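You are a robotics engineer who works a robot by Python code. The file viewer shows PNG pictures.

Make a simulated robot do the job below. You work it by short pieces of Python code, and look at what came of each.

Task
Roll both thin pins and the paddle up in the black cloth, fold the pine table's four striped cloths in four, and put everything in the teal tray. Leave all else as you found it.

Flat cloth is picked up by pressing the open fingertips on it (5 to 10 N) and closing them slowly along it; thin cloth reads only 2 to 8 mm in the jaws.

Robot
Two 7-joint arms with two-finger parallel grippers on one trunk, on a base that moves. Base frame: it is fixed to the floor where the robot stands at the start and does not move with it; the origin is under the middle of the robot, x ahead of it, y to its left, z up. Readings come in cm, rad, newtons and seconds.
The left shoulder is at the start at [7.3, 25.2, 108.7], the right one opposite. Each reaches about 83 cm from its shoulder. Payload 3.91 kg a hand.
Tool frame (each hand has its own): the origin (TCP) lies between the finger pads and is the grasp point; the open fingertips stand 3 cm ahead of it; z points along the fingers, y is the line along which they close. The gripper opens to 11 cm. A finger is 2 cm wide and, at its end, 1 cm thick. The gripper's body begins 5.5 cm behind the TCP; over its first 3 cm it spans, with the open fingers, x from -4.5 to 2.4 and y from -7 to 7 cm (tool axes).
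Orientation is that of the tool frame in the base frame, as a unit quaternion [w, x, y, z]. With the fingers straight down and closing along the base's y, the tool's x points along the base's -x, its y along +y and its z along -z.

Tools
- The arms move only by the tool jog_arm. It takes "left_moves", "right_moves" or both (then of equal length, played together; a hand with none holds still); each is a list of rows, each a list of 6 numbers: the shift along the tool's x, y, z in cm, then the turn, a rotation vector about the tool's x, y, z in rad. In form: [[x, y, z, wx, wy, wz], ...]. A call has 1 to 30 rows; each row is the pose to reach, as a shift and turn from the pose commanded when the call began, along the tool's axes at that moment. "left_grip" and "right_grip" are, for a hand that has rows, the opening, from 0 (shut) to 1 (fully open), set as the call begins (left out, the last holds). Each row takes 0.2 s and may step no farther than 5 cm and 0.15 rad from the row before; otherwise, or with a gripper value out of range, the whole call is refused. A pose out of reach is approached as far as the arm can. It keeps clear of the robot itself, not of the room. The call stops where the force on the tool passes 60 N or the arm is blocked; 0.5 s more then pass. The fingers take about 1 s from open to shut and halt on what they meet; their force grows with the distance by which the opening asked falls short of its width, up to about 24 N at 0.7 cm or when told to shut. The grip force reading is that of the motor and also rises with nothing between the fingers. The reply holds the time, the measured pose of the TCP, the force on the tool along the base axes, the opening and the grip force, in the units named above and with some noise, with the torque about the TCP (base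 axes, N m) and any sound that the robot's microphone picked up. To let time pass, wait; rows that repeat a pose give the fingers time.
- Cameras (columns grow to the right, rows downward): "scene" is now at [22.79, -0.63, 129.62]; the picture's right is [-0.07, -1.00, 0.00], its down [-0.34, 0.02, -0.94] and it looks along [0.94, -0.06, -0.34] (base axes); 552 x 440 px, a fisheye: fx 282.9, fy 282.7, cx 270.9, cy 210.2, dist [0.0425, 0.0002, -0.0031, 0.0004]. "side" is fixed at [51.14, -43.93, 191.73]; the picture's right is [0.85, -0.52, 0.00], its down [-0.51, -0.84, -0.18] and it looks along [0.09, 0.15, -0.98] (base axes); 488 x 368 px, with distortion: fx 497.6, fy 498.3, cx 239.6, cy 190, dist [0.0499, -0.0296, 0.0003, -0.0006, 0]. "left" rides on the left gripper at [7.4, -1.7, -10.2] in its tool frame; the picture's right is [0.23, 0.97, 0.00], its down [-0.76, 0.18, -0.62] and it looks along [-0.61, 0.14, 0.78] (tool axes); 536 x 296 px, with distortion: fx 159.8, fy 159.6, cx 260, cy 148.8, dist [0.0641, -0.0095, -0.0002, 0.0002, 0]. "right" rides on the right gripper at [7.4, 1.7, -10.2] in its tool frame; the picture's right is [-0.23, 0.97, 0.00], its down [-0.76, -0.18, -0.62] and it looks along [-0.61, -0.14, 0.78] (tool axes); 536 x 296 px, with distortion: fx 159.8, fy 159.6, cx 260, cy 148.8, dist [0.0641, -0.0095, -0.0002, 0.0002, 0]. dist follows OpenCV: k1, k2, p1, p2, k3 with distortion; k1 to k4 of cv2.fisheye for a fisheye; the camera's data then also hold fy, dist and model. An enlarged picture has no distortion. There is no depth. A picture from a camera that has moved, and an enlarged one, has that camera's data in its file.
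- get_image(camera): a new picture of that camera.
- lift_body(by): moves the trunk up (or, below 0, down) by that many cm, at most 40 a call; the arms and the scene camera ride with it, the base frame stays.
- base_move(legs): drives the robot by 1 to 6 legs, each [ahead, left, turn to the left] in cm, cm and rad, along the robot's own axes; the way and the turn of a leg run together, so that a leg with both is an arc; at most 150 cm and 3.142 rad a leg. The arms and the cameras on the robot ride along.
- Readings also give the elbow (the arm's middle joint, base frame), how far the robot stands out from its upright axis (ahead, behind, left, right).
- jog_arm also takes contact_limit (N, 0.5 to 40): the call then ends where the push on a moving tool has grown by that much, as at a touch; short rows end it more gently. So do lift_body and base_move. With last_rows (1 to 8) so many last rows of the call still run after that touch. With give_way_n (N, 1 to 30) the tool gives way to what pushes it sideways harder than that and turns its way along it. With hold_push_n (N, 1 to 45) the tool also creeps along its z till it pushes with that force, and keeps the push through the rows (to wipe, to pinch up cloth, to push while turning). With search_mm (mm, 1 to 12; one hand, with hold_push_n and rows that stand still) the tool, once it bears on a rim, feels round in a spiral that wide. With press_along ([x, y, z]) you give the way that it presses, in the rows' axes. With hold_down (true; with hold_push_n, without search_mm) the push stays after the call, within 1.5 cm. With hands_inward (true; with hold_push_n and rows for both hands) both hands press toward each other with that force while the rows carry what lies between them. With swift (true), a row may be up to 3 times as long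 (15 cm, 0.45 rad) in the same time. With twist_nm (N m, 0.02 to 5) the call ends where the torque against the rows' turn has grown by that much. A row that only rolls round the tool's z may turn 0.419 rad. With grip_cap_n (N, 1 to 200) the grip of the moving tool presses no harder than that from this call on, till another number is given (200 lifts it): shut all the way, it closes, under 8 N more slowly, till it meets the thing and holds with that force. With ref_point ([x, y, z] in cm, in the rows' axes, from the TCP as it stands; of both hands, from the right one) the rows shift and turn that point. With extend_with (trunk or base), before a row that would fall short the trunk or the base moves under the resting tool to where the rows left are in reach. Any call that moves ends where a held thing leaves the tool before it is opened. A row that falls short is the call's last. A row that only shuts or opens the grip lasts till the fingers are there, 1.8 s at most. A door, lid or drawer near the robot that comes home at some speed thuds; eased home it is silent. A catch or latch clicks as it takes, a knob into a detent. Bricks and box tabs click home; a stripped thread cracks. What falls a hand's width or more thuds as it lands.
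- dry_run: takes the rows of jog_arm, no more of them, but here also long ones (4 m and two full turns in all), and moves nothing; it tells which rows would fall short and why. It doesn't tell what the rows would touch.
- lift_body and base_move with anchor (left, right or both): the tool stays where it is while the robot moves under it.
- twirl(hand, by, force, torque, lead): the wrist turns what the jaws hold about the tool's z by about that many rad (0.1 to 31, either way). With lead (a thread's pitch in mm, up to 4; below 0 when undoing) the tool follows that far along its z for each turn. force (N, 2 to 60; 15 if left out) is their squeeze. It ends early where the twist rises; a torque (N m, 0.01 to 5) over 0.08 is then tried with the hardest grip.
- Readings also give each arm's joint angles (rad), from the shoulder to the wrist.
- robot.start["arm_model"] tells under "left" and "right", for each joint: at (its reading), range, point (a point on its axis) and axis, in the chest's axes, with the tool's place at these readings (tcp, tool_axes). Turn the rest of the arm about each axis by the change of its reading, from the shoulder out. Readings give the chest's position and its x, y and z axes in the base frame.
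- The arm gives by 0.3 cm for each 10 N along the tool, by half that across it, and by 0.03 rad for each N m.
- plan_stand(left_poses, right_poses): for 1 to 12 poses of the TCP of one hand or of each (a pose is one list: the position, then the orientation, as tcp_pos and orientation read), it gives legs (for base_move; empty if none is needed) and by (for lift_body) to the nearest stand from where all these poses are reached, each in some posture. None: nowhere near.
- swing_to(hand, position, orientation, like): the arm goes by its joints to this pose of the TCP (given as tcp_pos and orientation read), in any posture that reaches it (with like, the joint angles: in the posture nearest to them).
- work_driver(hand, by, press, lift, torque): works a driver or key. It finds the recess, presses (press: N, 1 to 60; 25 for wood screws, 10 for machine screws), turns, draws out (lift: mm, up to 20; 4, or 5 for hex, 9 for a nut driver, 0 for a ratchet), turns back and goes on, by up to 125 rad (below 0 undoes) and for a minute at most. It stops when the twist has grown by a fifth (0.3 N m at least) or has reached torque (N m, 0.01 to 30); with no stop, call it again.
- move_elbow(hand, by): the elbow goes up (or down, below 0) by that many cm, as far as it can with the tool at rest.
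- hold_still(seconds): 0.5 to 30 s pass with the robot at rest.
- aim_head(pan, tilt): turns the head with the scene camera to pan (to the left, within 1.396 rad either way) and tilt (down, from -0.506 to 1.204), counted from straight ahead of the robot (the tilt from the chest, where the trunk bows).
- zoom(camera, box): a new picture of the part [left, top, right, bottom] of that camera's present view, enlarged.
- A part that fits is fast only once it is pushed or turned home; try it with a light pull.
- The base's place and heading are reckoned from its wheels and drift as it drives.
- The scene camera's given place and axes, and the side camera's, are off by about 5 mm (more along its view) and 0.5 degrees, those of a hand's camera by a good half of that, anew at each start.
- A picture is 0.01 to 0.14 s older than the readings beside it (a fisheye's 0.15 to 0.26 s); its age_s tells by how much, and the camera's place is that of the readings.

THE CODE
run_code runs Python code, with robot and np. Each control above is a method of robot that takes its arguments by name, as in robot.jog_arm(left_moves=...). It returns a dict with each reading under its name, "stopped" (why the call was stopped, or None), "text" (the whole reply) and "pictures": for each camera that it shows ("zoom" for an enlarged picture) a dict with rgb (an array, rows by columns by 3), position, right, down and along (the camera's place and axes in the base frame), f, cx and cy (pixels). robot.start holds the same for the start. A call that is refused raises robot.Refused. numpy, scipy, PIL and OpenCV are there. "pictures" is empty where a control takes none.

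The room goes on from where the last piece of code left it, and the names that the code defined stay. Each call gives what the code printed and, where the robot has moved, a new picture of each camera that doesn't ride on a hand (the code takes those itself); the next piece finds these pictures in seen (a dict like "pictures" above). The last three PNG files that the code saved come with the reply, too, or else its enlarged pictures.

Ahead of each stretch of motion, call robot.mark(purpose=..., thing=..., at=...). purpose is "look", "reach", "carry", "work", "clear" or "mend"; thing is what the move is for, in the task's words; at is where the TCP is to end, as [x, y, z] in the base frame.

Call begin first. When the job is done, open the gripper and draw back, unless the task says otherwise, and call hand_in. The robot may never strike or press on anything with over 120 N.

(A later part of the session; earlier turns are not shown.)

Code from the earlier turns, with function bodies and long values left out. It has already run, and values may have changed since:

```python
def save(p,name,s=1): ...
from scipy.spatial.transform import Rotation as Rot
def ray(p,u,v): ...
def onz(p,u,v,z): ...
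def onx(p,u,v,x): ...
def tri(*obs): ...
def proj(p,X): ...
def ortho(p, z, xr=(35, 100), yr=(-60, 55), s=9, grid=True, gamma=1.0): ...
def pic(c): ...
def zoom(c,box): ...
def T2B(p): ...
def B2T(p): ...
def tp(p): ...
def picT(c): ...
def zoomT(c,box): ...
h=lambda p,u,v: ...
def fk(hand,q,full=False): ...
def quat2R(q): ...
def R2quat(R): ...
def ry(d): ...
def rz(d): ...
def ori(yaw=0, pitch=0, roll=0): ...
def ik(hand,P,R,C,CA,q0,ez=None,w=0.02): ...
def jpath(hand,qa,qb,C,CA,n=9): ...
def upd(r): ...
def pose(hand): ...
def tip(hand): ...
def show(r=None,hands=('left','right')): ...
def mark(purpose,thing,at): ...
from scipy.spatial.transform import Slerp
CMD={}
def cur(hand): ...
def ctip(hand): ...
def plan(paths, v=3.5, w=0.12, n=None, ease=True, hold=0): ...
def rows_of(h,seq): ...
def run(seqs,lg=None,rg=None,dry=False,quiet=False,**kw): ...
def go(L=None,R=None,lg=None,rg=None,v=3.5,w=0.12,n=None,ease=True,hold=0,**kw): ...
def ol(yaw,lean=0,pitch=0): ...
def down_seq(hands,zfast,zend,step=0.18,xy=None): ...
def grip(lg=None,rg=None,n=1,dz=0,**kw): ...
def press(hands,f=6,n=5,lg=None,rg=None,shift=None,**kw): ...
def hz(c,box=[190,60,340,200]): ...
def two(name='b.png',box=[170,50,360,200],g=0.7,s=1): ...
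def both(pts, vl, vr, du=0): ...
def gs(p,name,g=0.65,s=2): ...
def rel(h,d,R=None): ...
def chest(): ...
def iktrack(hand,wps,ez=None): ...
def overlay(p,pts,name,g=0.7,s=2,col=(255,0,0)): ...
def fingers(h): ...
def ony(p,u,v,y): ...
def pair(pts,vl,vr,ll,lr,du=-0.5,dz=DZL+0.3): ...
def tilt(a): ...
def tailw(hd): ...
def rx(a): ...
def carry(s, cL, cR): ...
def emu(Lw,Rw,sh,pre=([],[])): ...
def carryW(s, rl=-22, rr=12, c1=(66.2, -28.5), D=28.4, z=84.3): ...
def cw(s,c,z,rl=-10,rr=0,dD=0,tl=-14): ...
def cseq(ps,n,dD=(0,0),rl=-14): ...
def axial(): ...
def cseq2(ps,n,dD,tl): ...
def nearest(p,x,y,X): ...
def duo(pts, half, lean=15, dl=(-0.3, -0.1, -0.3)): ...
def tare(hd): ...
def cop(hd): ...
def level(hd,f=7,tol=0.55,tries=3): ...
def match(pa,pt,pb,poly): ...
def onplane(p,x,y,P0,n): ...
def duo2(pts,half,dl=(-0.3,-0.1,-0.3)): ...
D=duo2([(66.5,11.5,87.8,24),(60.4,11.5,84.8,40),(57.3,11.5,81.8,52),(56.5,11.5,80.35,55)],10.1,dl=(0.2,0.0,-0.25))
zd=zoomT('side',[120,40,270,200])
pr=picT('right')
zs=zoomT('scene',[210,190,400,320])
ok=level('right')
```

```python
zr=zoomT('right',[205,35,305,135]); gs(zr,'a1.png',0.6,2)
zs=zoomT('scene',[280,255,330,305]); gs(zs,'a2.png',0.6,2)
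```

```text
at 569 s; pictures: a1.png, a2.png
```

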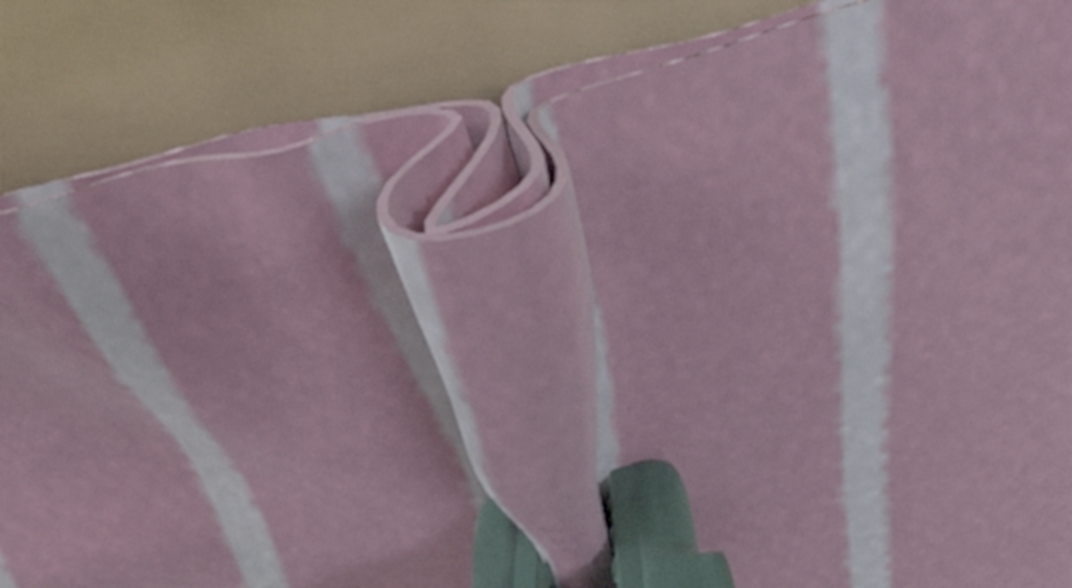

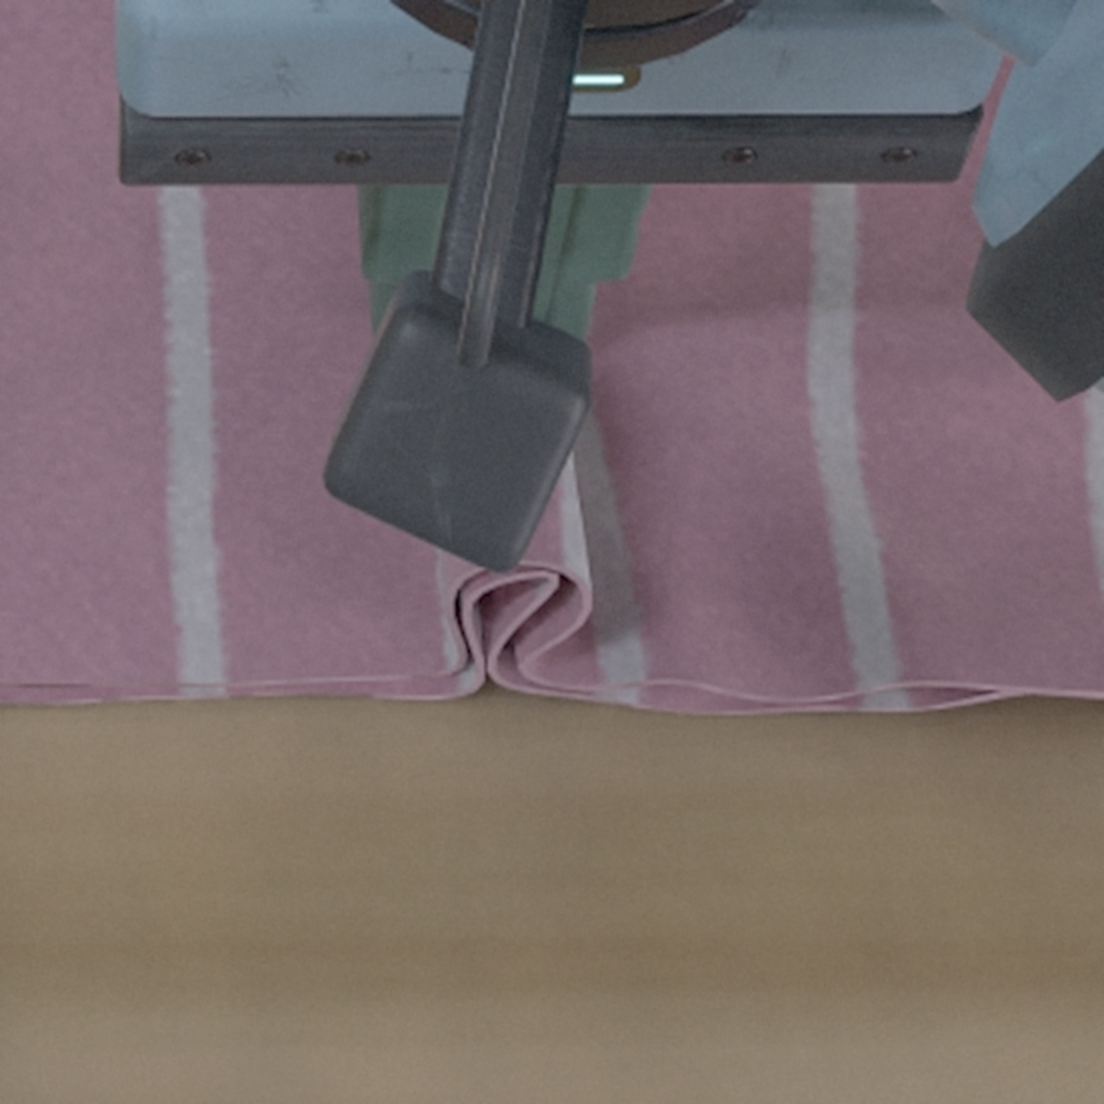

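```python
mark('mend','pink striped cloth',[61.1,11.45,78.5])
press(['right'],5,4,rg=3.6)
zr=zoomT('right',[195,35,325,185]); gs(zr,'a1.png',0.6,2)
zs=zoomT('scene',[270,240,340,310]); gs(zs,'a2.png',0.6,2)
```

```text
t 570.4 stopped: None
right tip [61.2  11.43 78.43] z [ 0.09 -0.   -1.  ] y [ 0.02  1.   -0.  ] F [0.9 1.4 5.3] w 3.57 g 0.1 el [ 42. -14.  95.] q [ 1.27  0.28 -1.05  1.59  0.78 -1.75  1.04]
>> ["right joints allow a turn about the tool's z of: [2.618, -4.363]"]
at 570 s; pictures: scene, side, a1.png, a2.png
```

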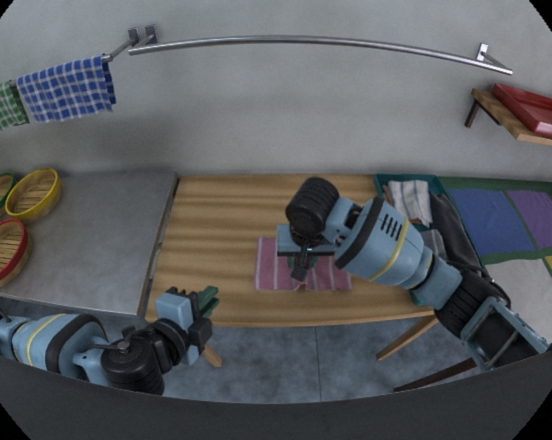

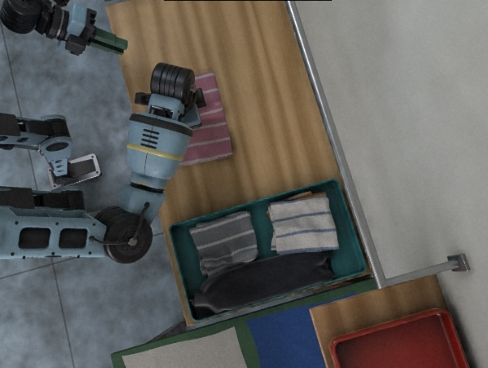

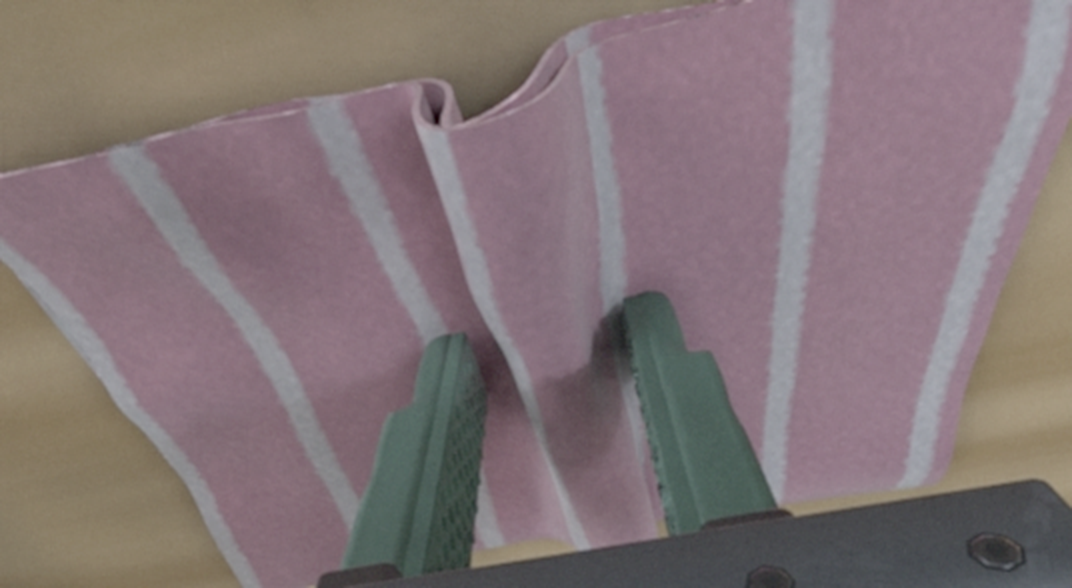

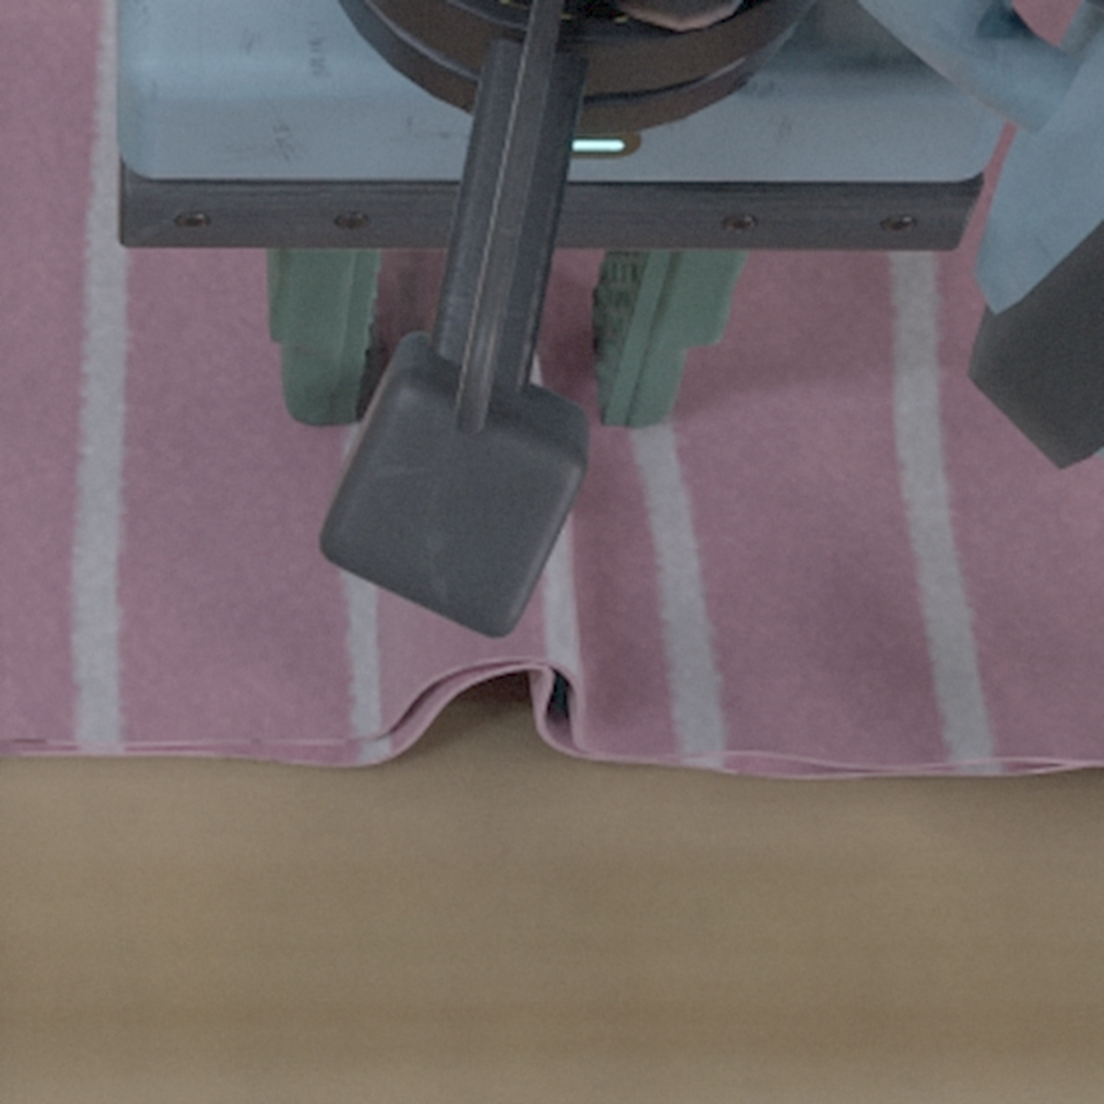

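```python
go(R=[rel('right',[0,-0.25,0.45])],n=1,ease=False)
grip(rg=0,n=1,grip_cap_n=200)
zr=zoomT('right',[195,35,325,185]); gs(zr,'a1.png',0.6,2)
zs=zoomT('scene',[270,240,340,310]); gs(zs,'a2.png',0.6,2)
```

```text
t 571.0 stopped: None
right tip [61.12 11.14 78.57] z [ 0.09 -0.   -1.  ] y [ 0.02  1.   -0.  ] F [ 0.6  0.8 -0.8] w 3.62 g 0.0 el [ 42. -14.  95.] q [ 1.27  0.29 -1.05  1.61  0.79 -1.76  1.04]
>> ["right joints allow a turn about the tool's z of: [2.618, -4.363]"]
t 571.8 stopped: None
right tip [61.13 11.15 78.6 ] z [ 0.09 -0.   -1.  ] y [ 0.02  1.   -0.  ] F [ 0.5  1.  -0.8] w 0.88 g 23.9 el [ 42. -14.  95.] q [ 1.27  0.29 -1.05  1.61  0.79 -1.76  1.04]
>> ["right joints allow a turn about the tool's z of: [2.618, -4.363]"]
at 572 s; pictures: scene, side, a1.png, a2.png
```

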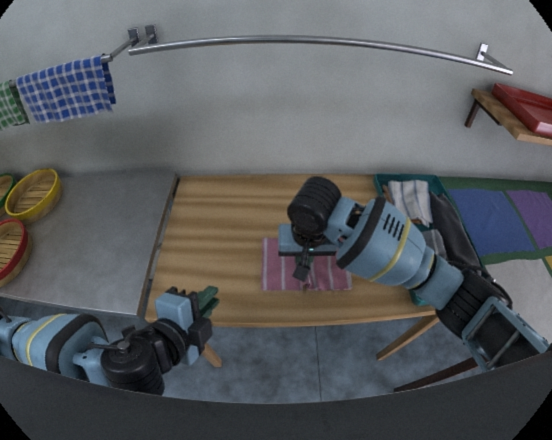

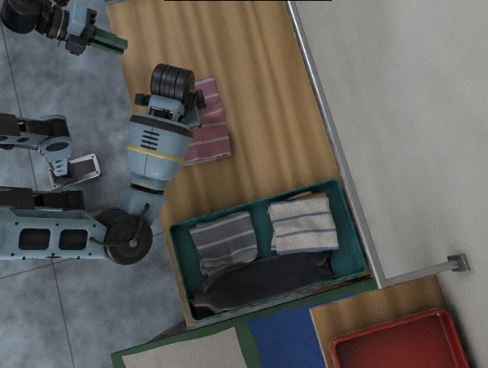

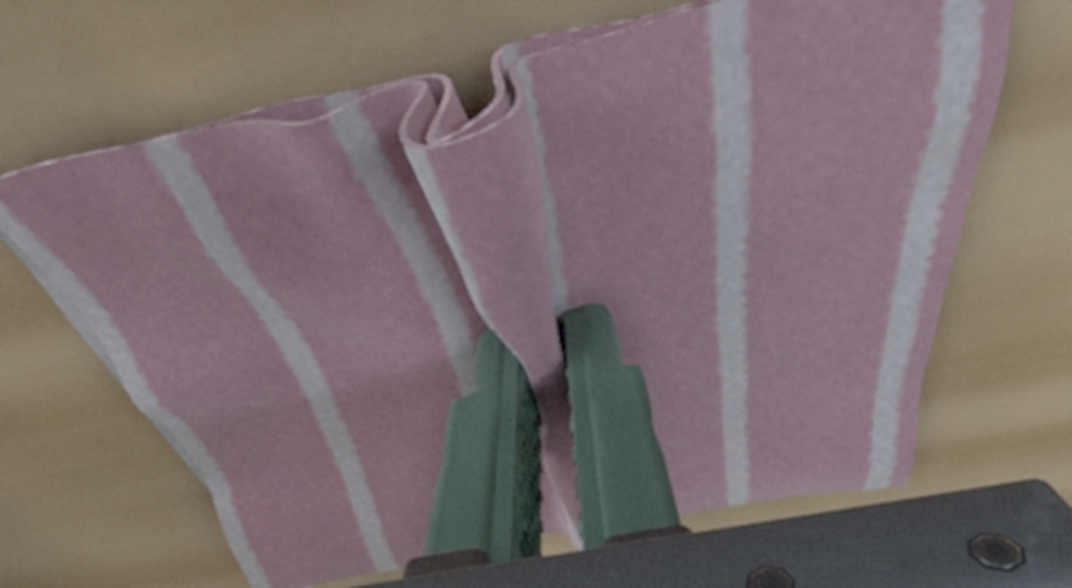

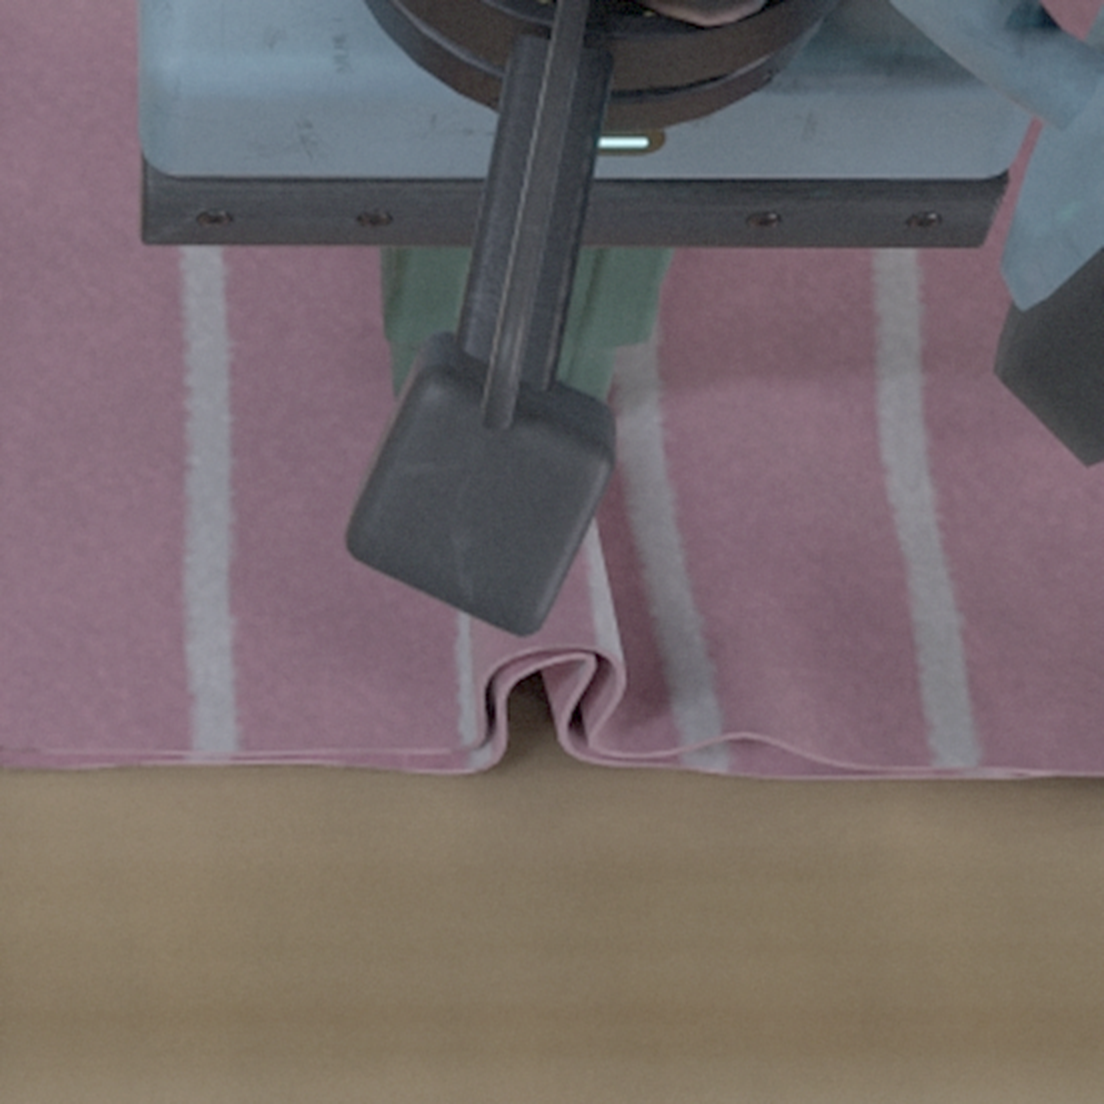

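```python
W1=[([61.6,11,84],ol(-1,8)),([63,8,91.3],ol(0,14)),([62,-10,93.8],rx(-8)@ol(0,14)),([61,-30.5,93.4],rx(-23)@ol(0,13))]
W2=[([61.2,-29.8,91.2],rx(-25)@ol(0,12)),([61.2,-27.2,90.4],rx(-26)@ol(0,12)),([61.2,-23.5,89.0],rx(-27)@ol(0,11)),([61.1,-19.8,85.3],rx(-29)@ol(0,10)),([61,-16.6,81.4],rx(-33)@ol(0,10))]
print(emu(None,W1+W2,(0,0)))
r=go(R=W1,v=3.0,dry=True)
if 'every row is in reach' in r['text']:
    mark('carry','pink striped cloth',W2[-1][0])
    go(R=W1,v=3.0)
    z1=zoomT('scene',[400,180,520,300]); gs(z1,'a1.png',0.7,2)
    zr=zoomT('right',[190,0,370,180]); gs(zr,'a2.png',0.7,2)
    z2=zoomT('side',[170,210,290,330]); gs(z2,'a3.png',0.7,1.6)
```

```text
every row is in reach
every row is in reach
t 576.1 stopped: None
right tip [ 61.11 -30.59  93.2 ] z [ 0.22 -0.38 -0.9 ] y [-0.    0.92 -0.39] F [ 0.7  0.7 -1.1] w 0.86 g 23.4 el [ 29. -37. 111.] q [ 1.57  1.23 -1.13  1.87  0.99 -1.67  0.52]
>> ["right joints allow a turn about the tool's z of: [2.793, -3.491]"]
at 576 s; pictures: scene, side, a1.png, a2.png, a3.png
```

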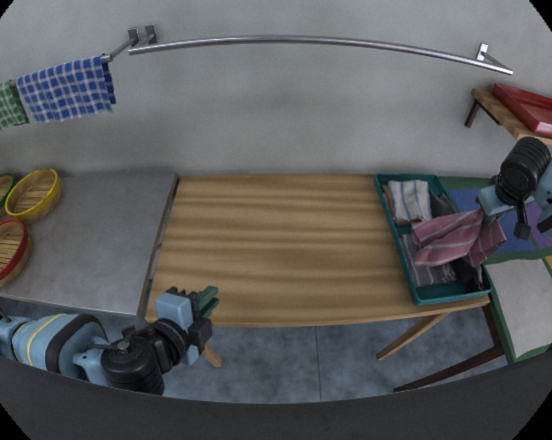

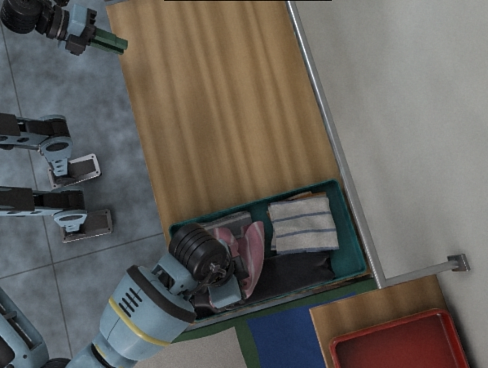

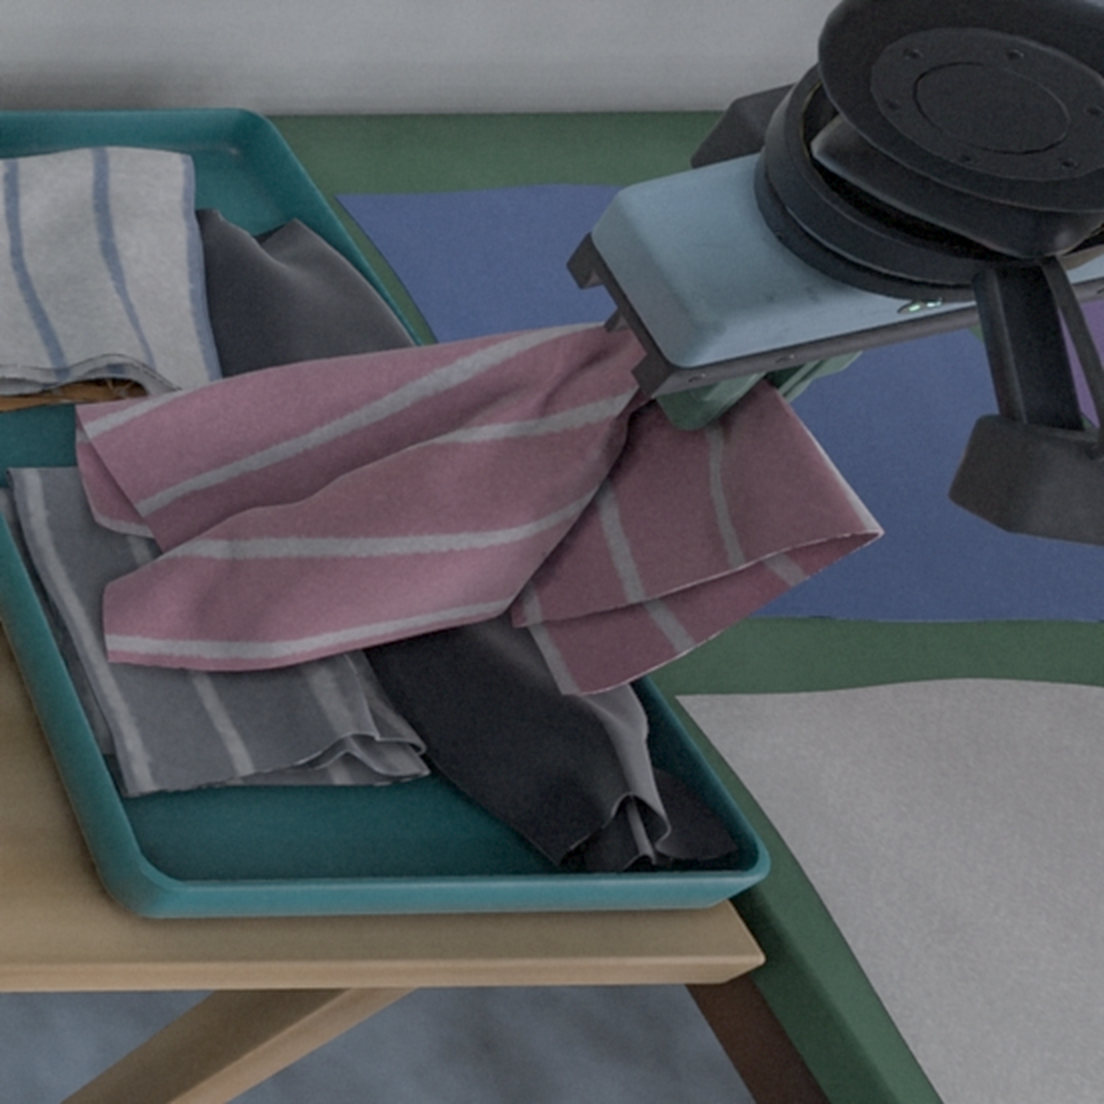

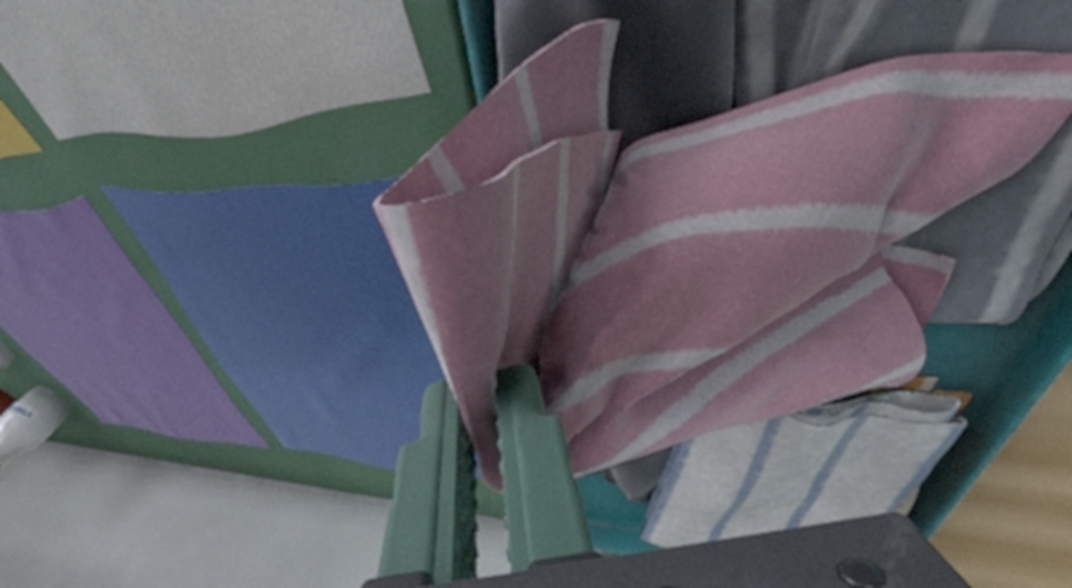

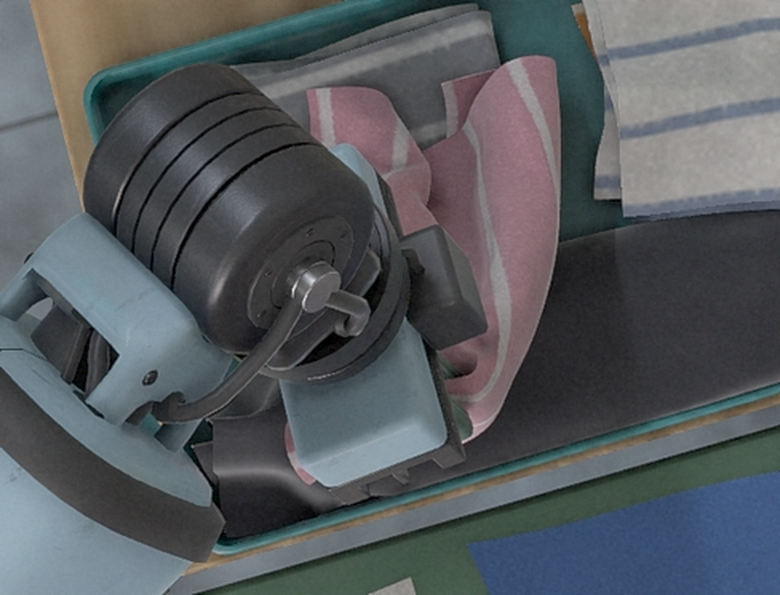

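```python
W=[([61.5,-23,100],rx(-15)@ol(0,17)),([63,-12,106],rx(-5)@ol(0,22)),([65,12,106.5],rx(0)@ol(0,22))]
r=go(R=W,v=2.8,dry=True)
if 'every row is in reach' in r['text']:
    mark('mend','pink striped cloth',W[-1][0])
    go(R=W,v=2.8)
    z1=zoomT('scene',[220,120,380,300]); gs(z1,'a1.png',0.7,2)
    z2=zoomT('side',[150,170,380,330]); gs(z2,'a2.png',0.7,2)
    gs(picT('left'),'a3.png',0.7,2)
```

```text
every row is in reach
t 580.6 stopped: None
right tip [ 65.15  12.08 106.18] z [ 0.37 -0.   -0.93] y [ 0.  1. -0.] F [ 1.1  0.6 -1.1] w 0.86 g 23.9 el [ 49. -16. 117.] q [ 2.    0.36 -1.25  1.73  1.24 -1.8   1.28]
>> ["right joints allow a turn about the tool's z of: [1.745, -4.189]"]
at 582 s; pictures: scene, side, a1.png, a2.png, a3.png
```

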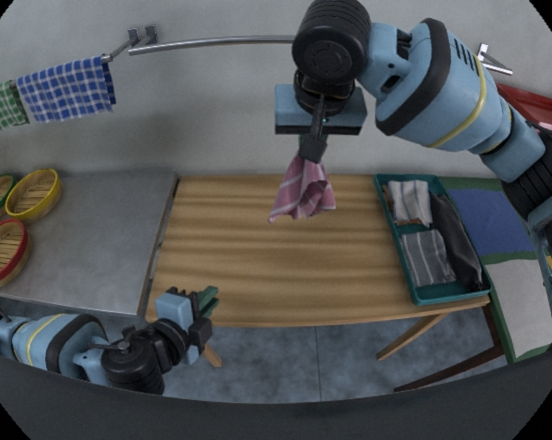

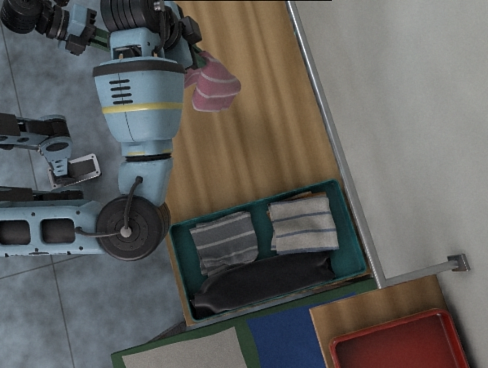

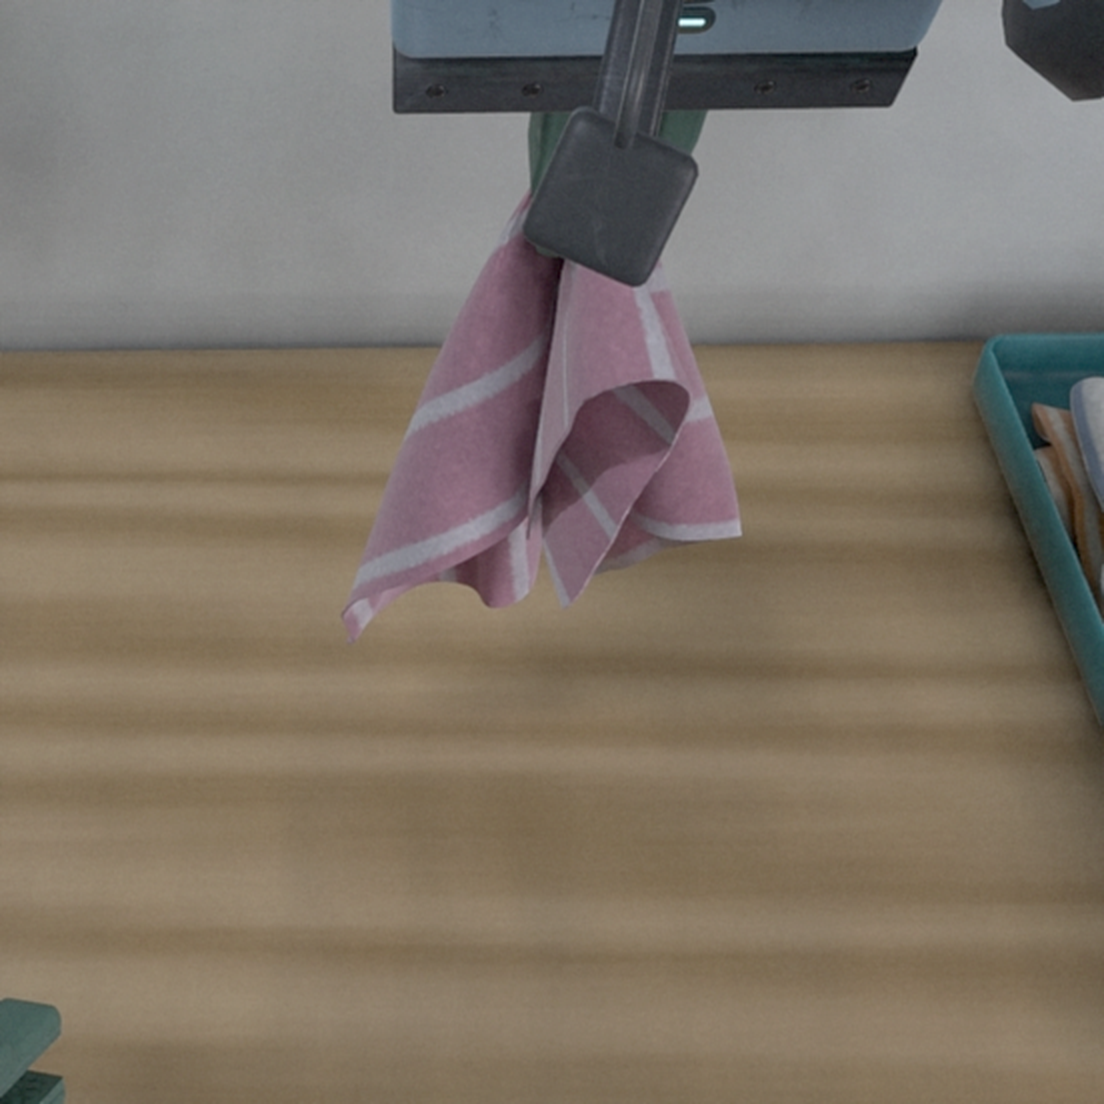

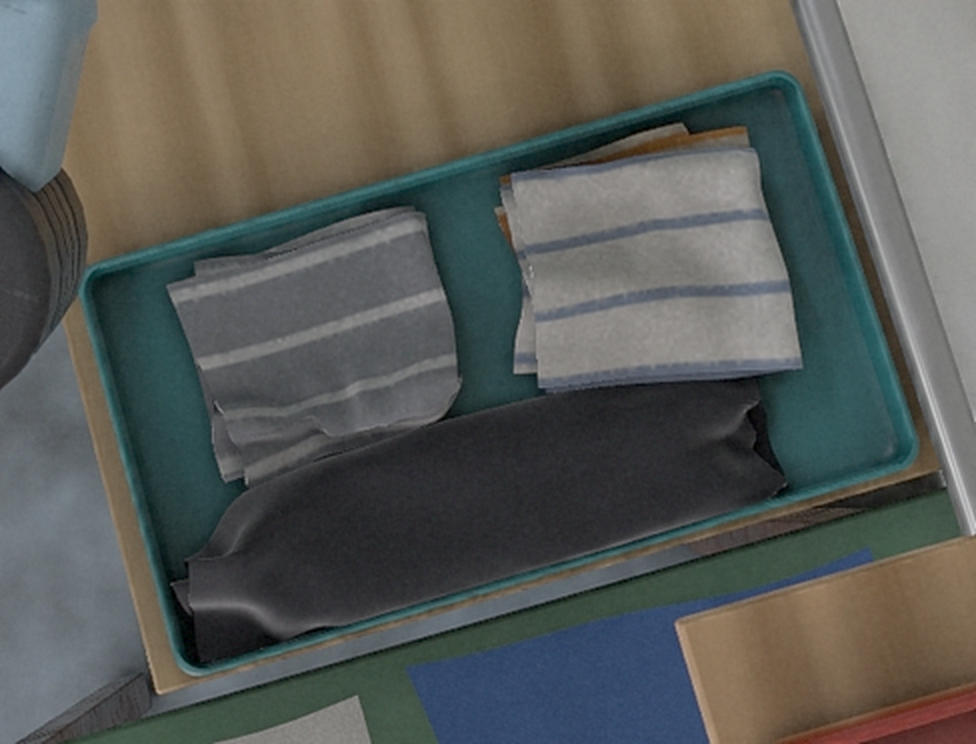

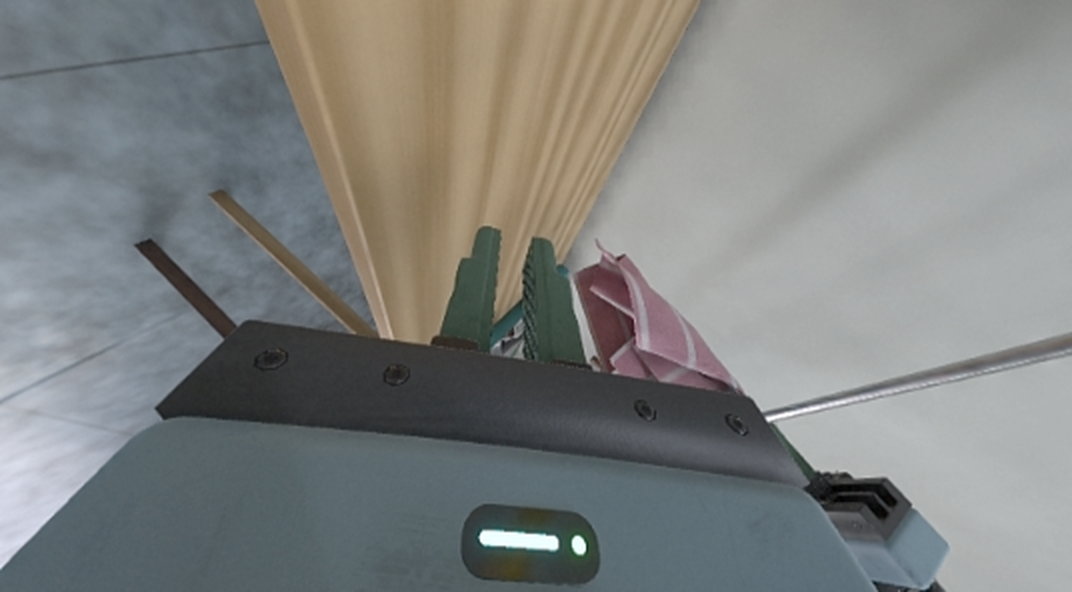

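```python
zs=zoomT('scene',[262,150,342,230]); gs(zs,'a1.png',0.6,2)
zr=zoomT('right',[180,0,360,150]); gs(zr,'a2.png',0.6,2)
zl=zoomT('left',[275,105,385,205]); gs(zl,'a3.png',0.6,2)
```

```text
at 583 s; pictures: a1.png, a2.png, a3.png
```

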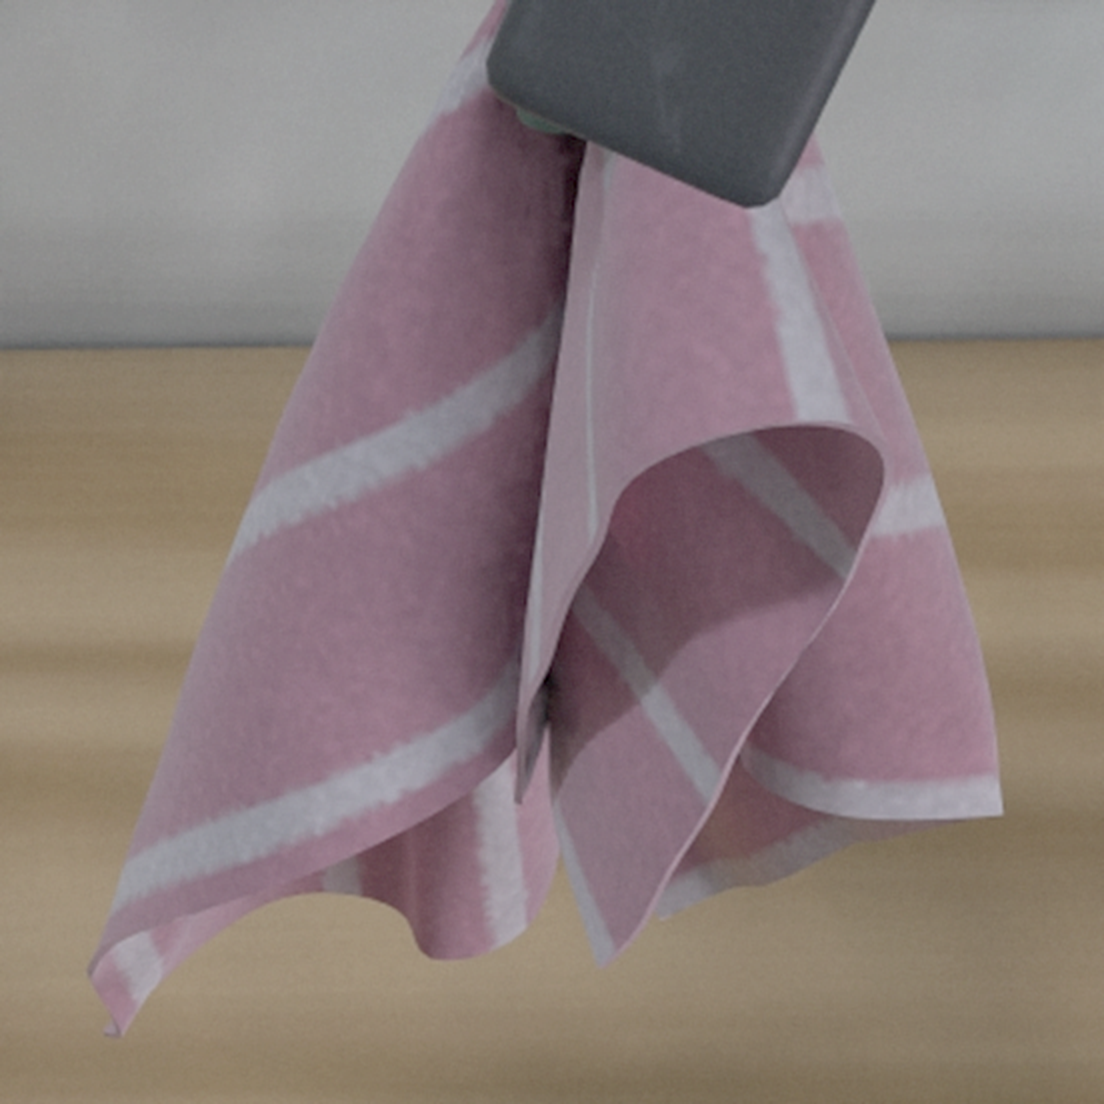

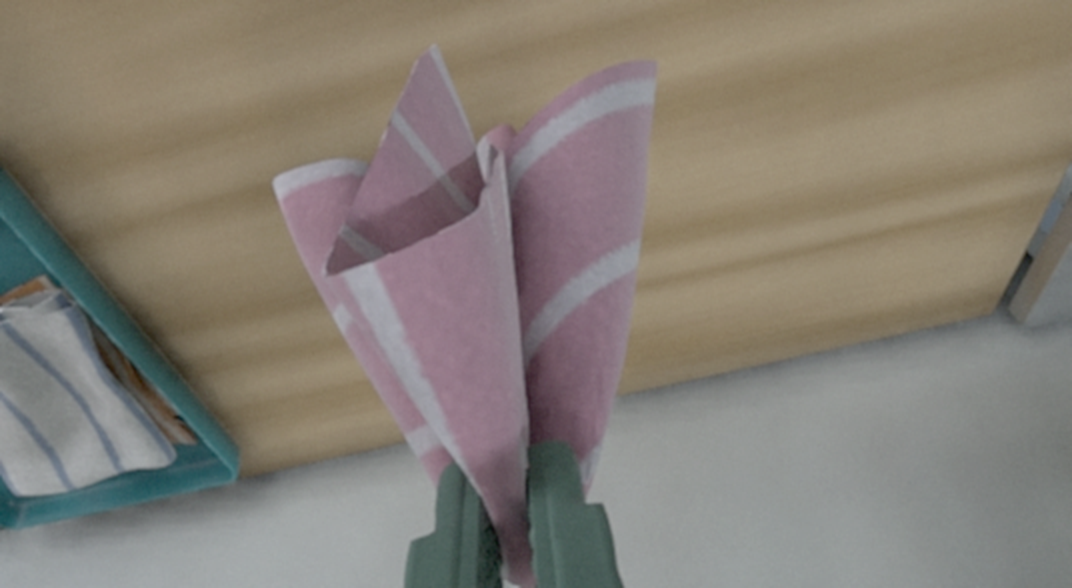

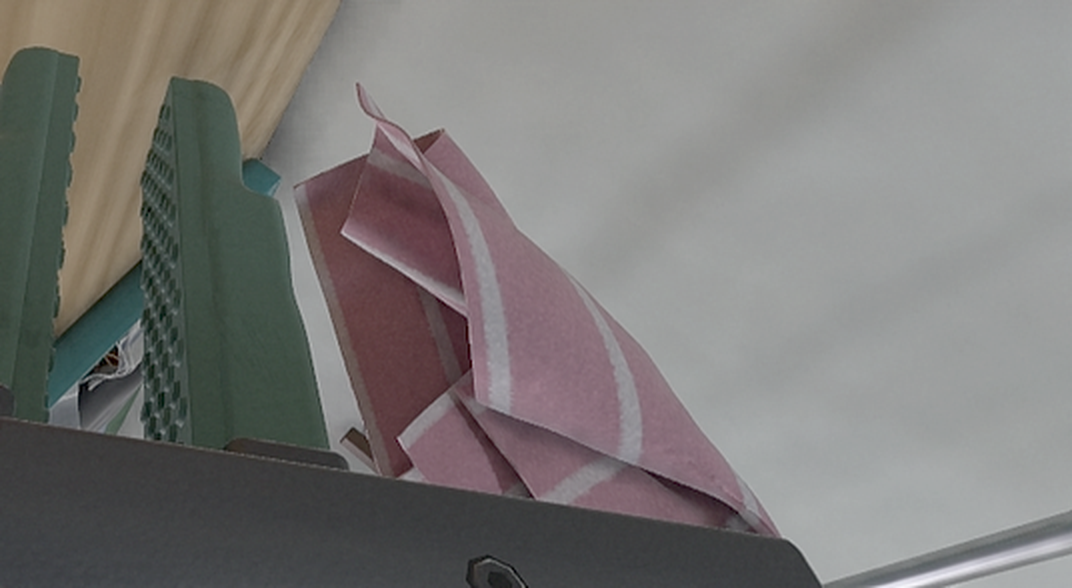

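```python
print('B',tri(h(zs,603,967),h(zr,435,44),h(zl,398,438)),tri(h(zs,603,967),h(zl,398,438)),tri(h(zr,435,44),h(zl,398,438)))
print('A?',tri(h(zs,520,803),h(zr,492,143)),tri(h(zs,520,803),h(zl,455,388)),tri(h(zs,520,803),h(zl,477,403)))
print('s6',tri(h(zs,715,795),h(zr,395,112)))
print('s5',tri(h(zs,848,575),h(zr,340,232)))
print('C',tri(h(zs,118,1038),h(zl,360,85)),'D',tri(h(zs,662,920),h(zl,295,186)))
for pt in [(585,920),(565,850),(553,800)]: print('side edge',match(zs,pt,zl,[(398,438),(425,412),(455,388),(470,370)]))
```

```text
B (array([60.49, 12.  , 94.5 ]), [0.16, 0.6, 0.52]) (array([60.09, 11.99, 94.5 ]), [0.2, 0.2]) (array([60.57, 11.91, 94.57]), [0.55, 0.55])
A? (array([64.47, 12.94, 93.11]), [0.18, 0.18]) (array([62.58, 12.94, 94.96]), [0.18, 0.18]) (array([62.21, 13.16, 95.65]), [0.06, 0.06])
s6 (array([61.46, 10.84, 96.58]), [0.1, 0.1])
s5 (array([62.28,  9.29, 99.77]), [0.1, 0.1])
C (array([65.8 , 18.39, 85.92]), [0.05, 0.05]) D (array([68.66,  9.45, 85.28]), [0.14, 0.14])
side edge ((array([61.05, 12.26, 94.56]), [0.0, 0.0]), array([422., 415.]))
side edge ((array([62.08, 12.46, 94.78]), [0.0, 0.0]), array([443., 398.]))
side edge ((array([62.84, 12.58, 94.93]), [0.0, 0.0]), array([457., 385.]))
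at 583 s; pictures: none, as the robot has not moved
```

```python
def frame(z,x):
    z=np.array(z,float);z/=np.linalg.norm(z);x=np.array(x,float);x-=z*(x@z);x/=np.linalg.norm(x);return np.column_stack([x,np.cross(z,x),z])
Rg=frame([0.95,0.05,0.3],[0.2,0.22,-0.95])
G=np.array([61.4,11.75,96.6])
Rm=Slerp([0,1],Rot.from_matrix([ctip('left')[1],Rg]))(0.55).as_matrix()
LW=[([52.5,19,92],Rm),(G-5.5*Rg[:,2],Rg)]
go(L=LW+[(G,Rg)],v=3,dry=True)
for p,R in LW:
    p=np.array(p);print('wrist',(p-22*R[:,2]).round(1),'cam',(p+R@[7.4,-1.7,-13.2]).round(1))
```

```text
every row is in reach
wrist [31.3 24.8 92.7] cam [40.6 26.3 85.9]
wrist [35.2 10.4 88.3] cam [45.9 10.8 83.7]
at 583 s; pictures: scene, side
```

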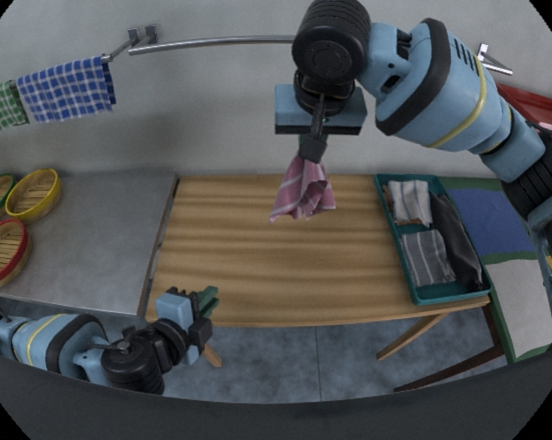

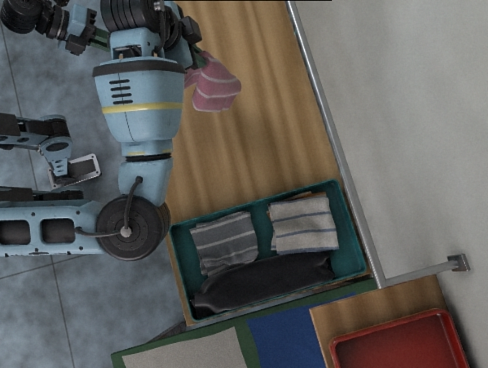

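```python
mark('mend','pink striped cloth',G)
go(L=LW,v=3,lg=2.6)
zl=zoomT('left',[190,40,350,190]); gs(zl,'a1.png',0.6,2)
zs=zoomT('scene',[272,165,352,245]); gs(zs,'a2.png',0.6,2)
zr=zoomT('right',[180,0,360,150]); gs(zr,'a3.png',0.6,2)
```

```text
t 586.4 stopped: None
left tip [56.06 11.43 94.95] z [0.95 0.05 0.31] y [-0.12  0.97  0.2 ] F [ 0.1 -1.2  0.9] w 2.59 g 0.1 el [31. 41. 86.] q [ 0.86  0.01 -1.41  1.68 -1.44 -1.47  1.22]
>> ["left joints allow a turn about the tool's z of: [4.363, -1.745]"]
at 586 s; pictures: scene, side, a1.png, a2.png, a3.png
```

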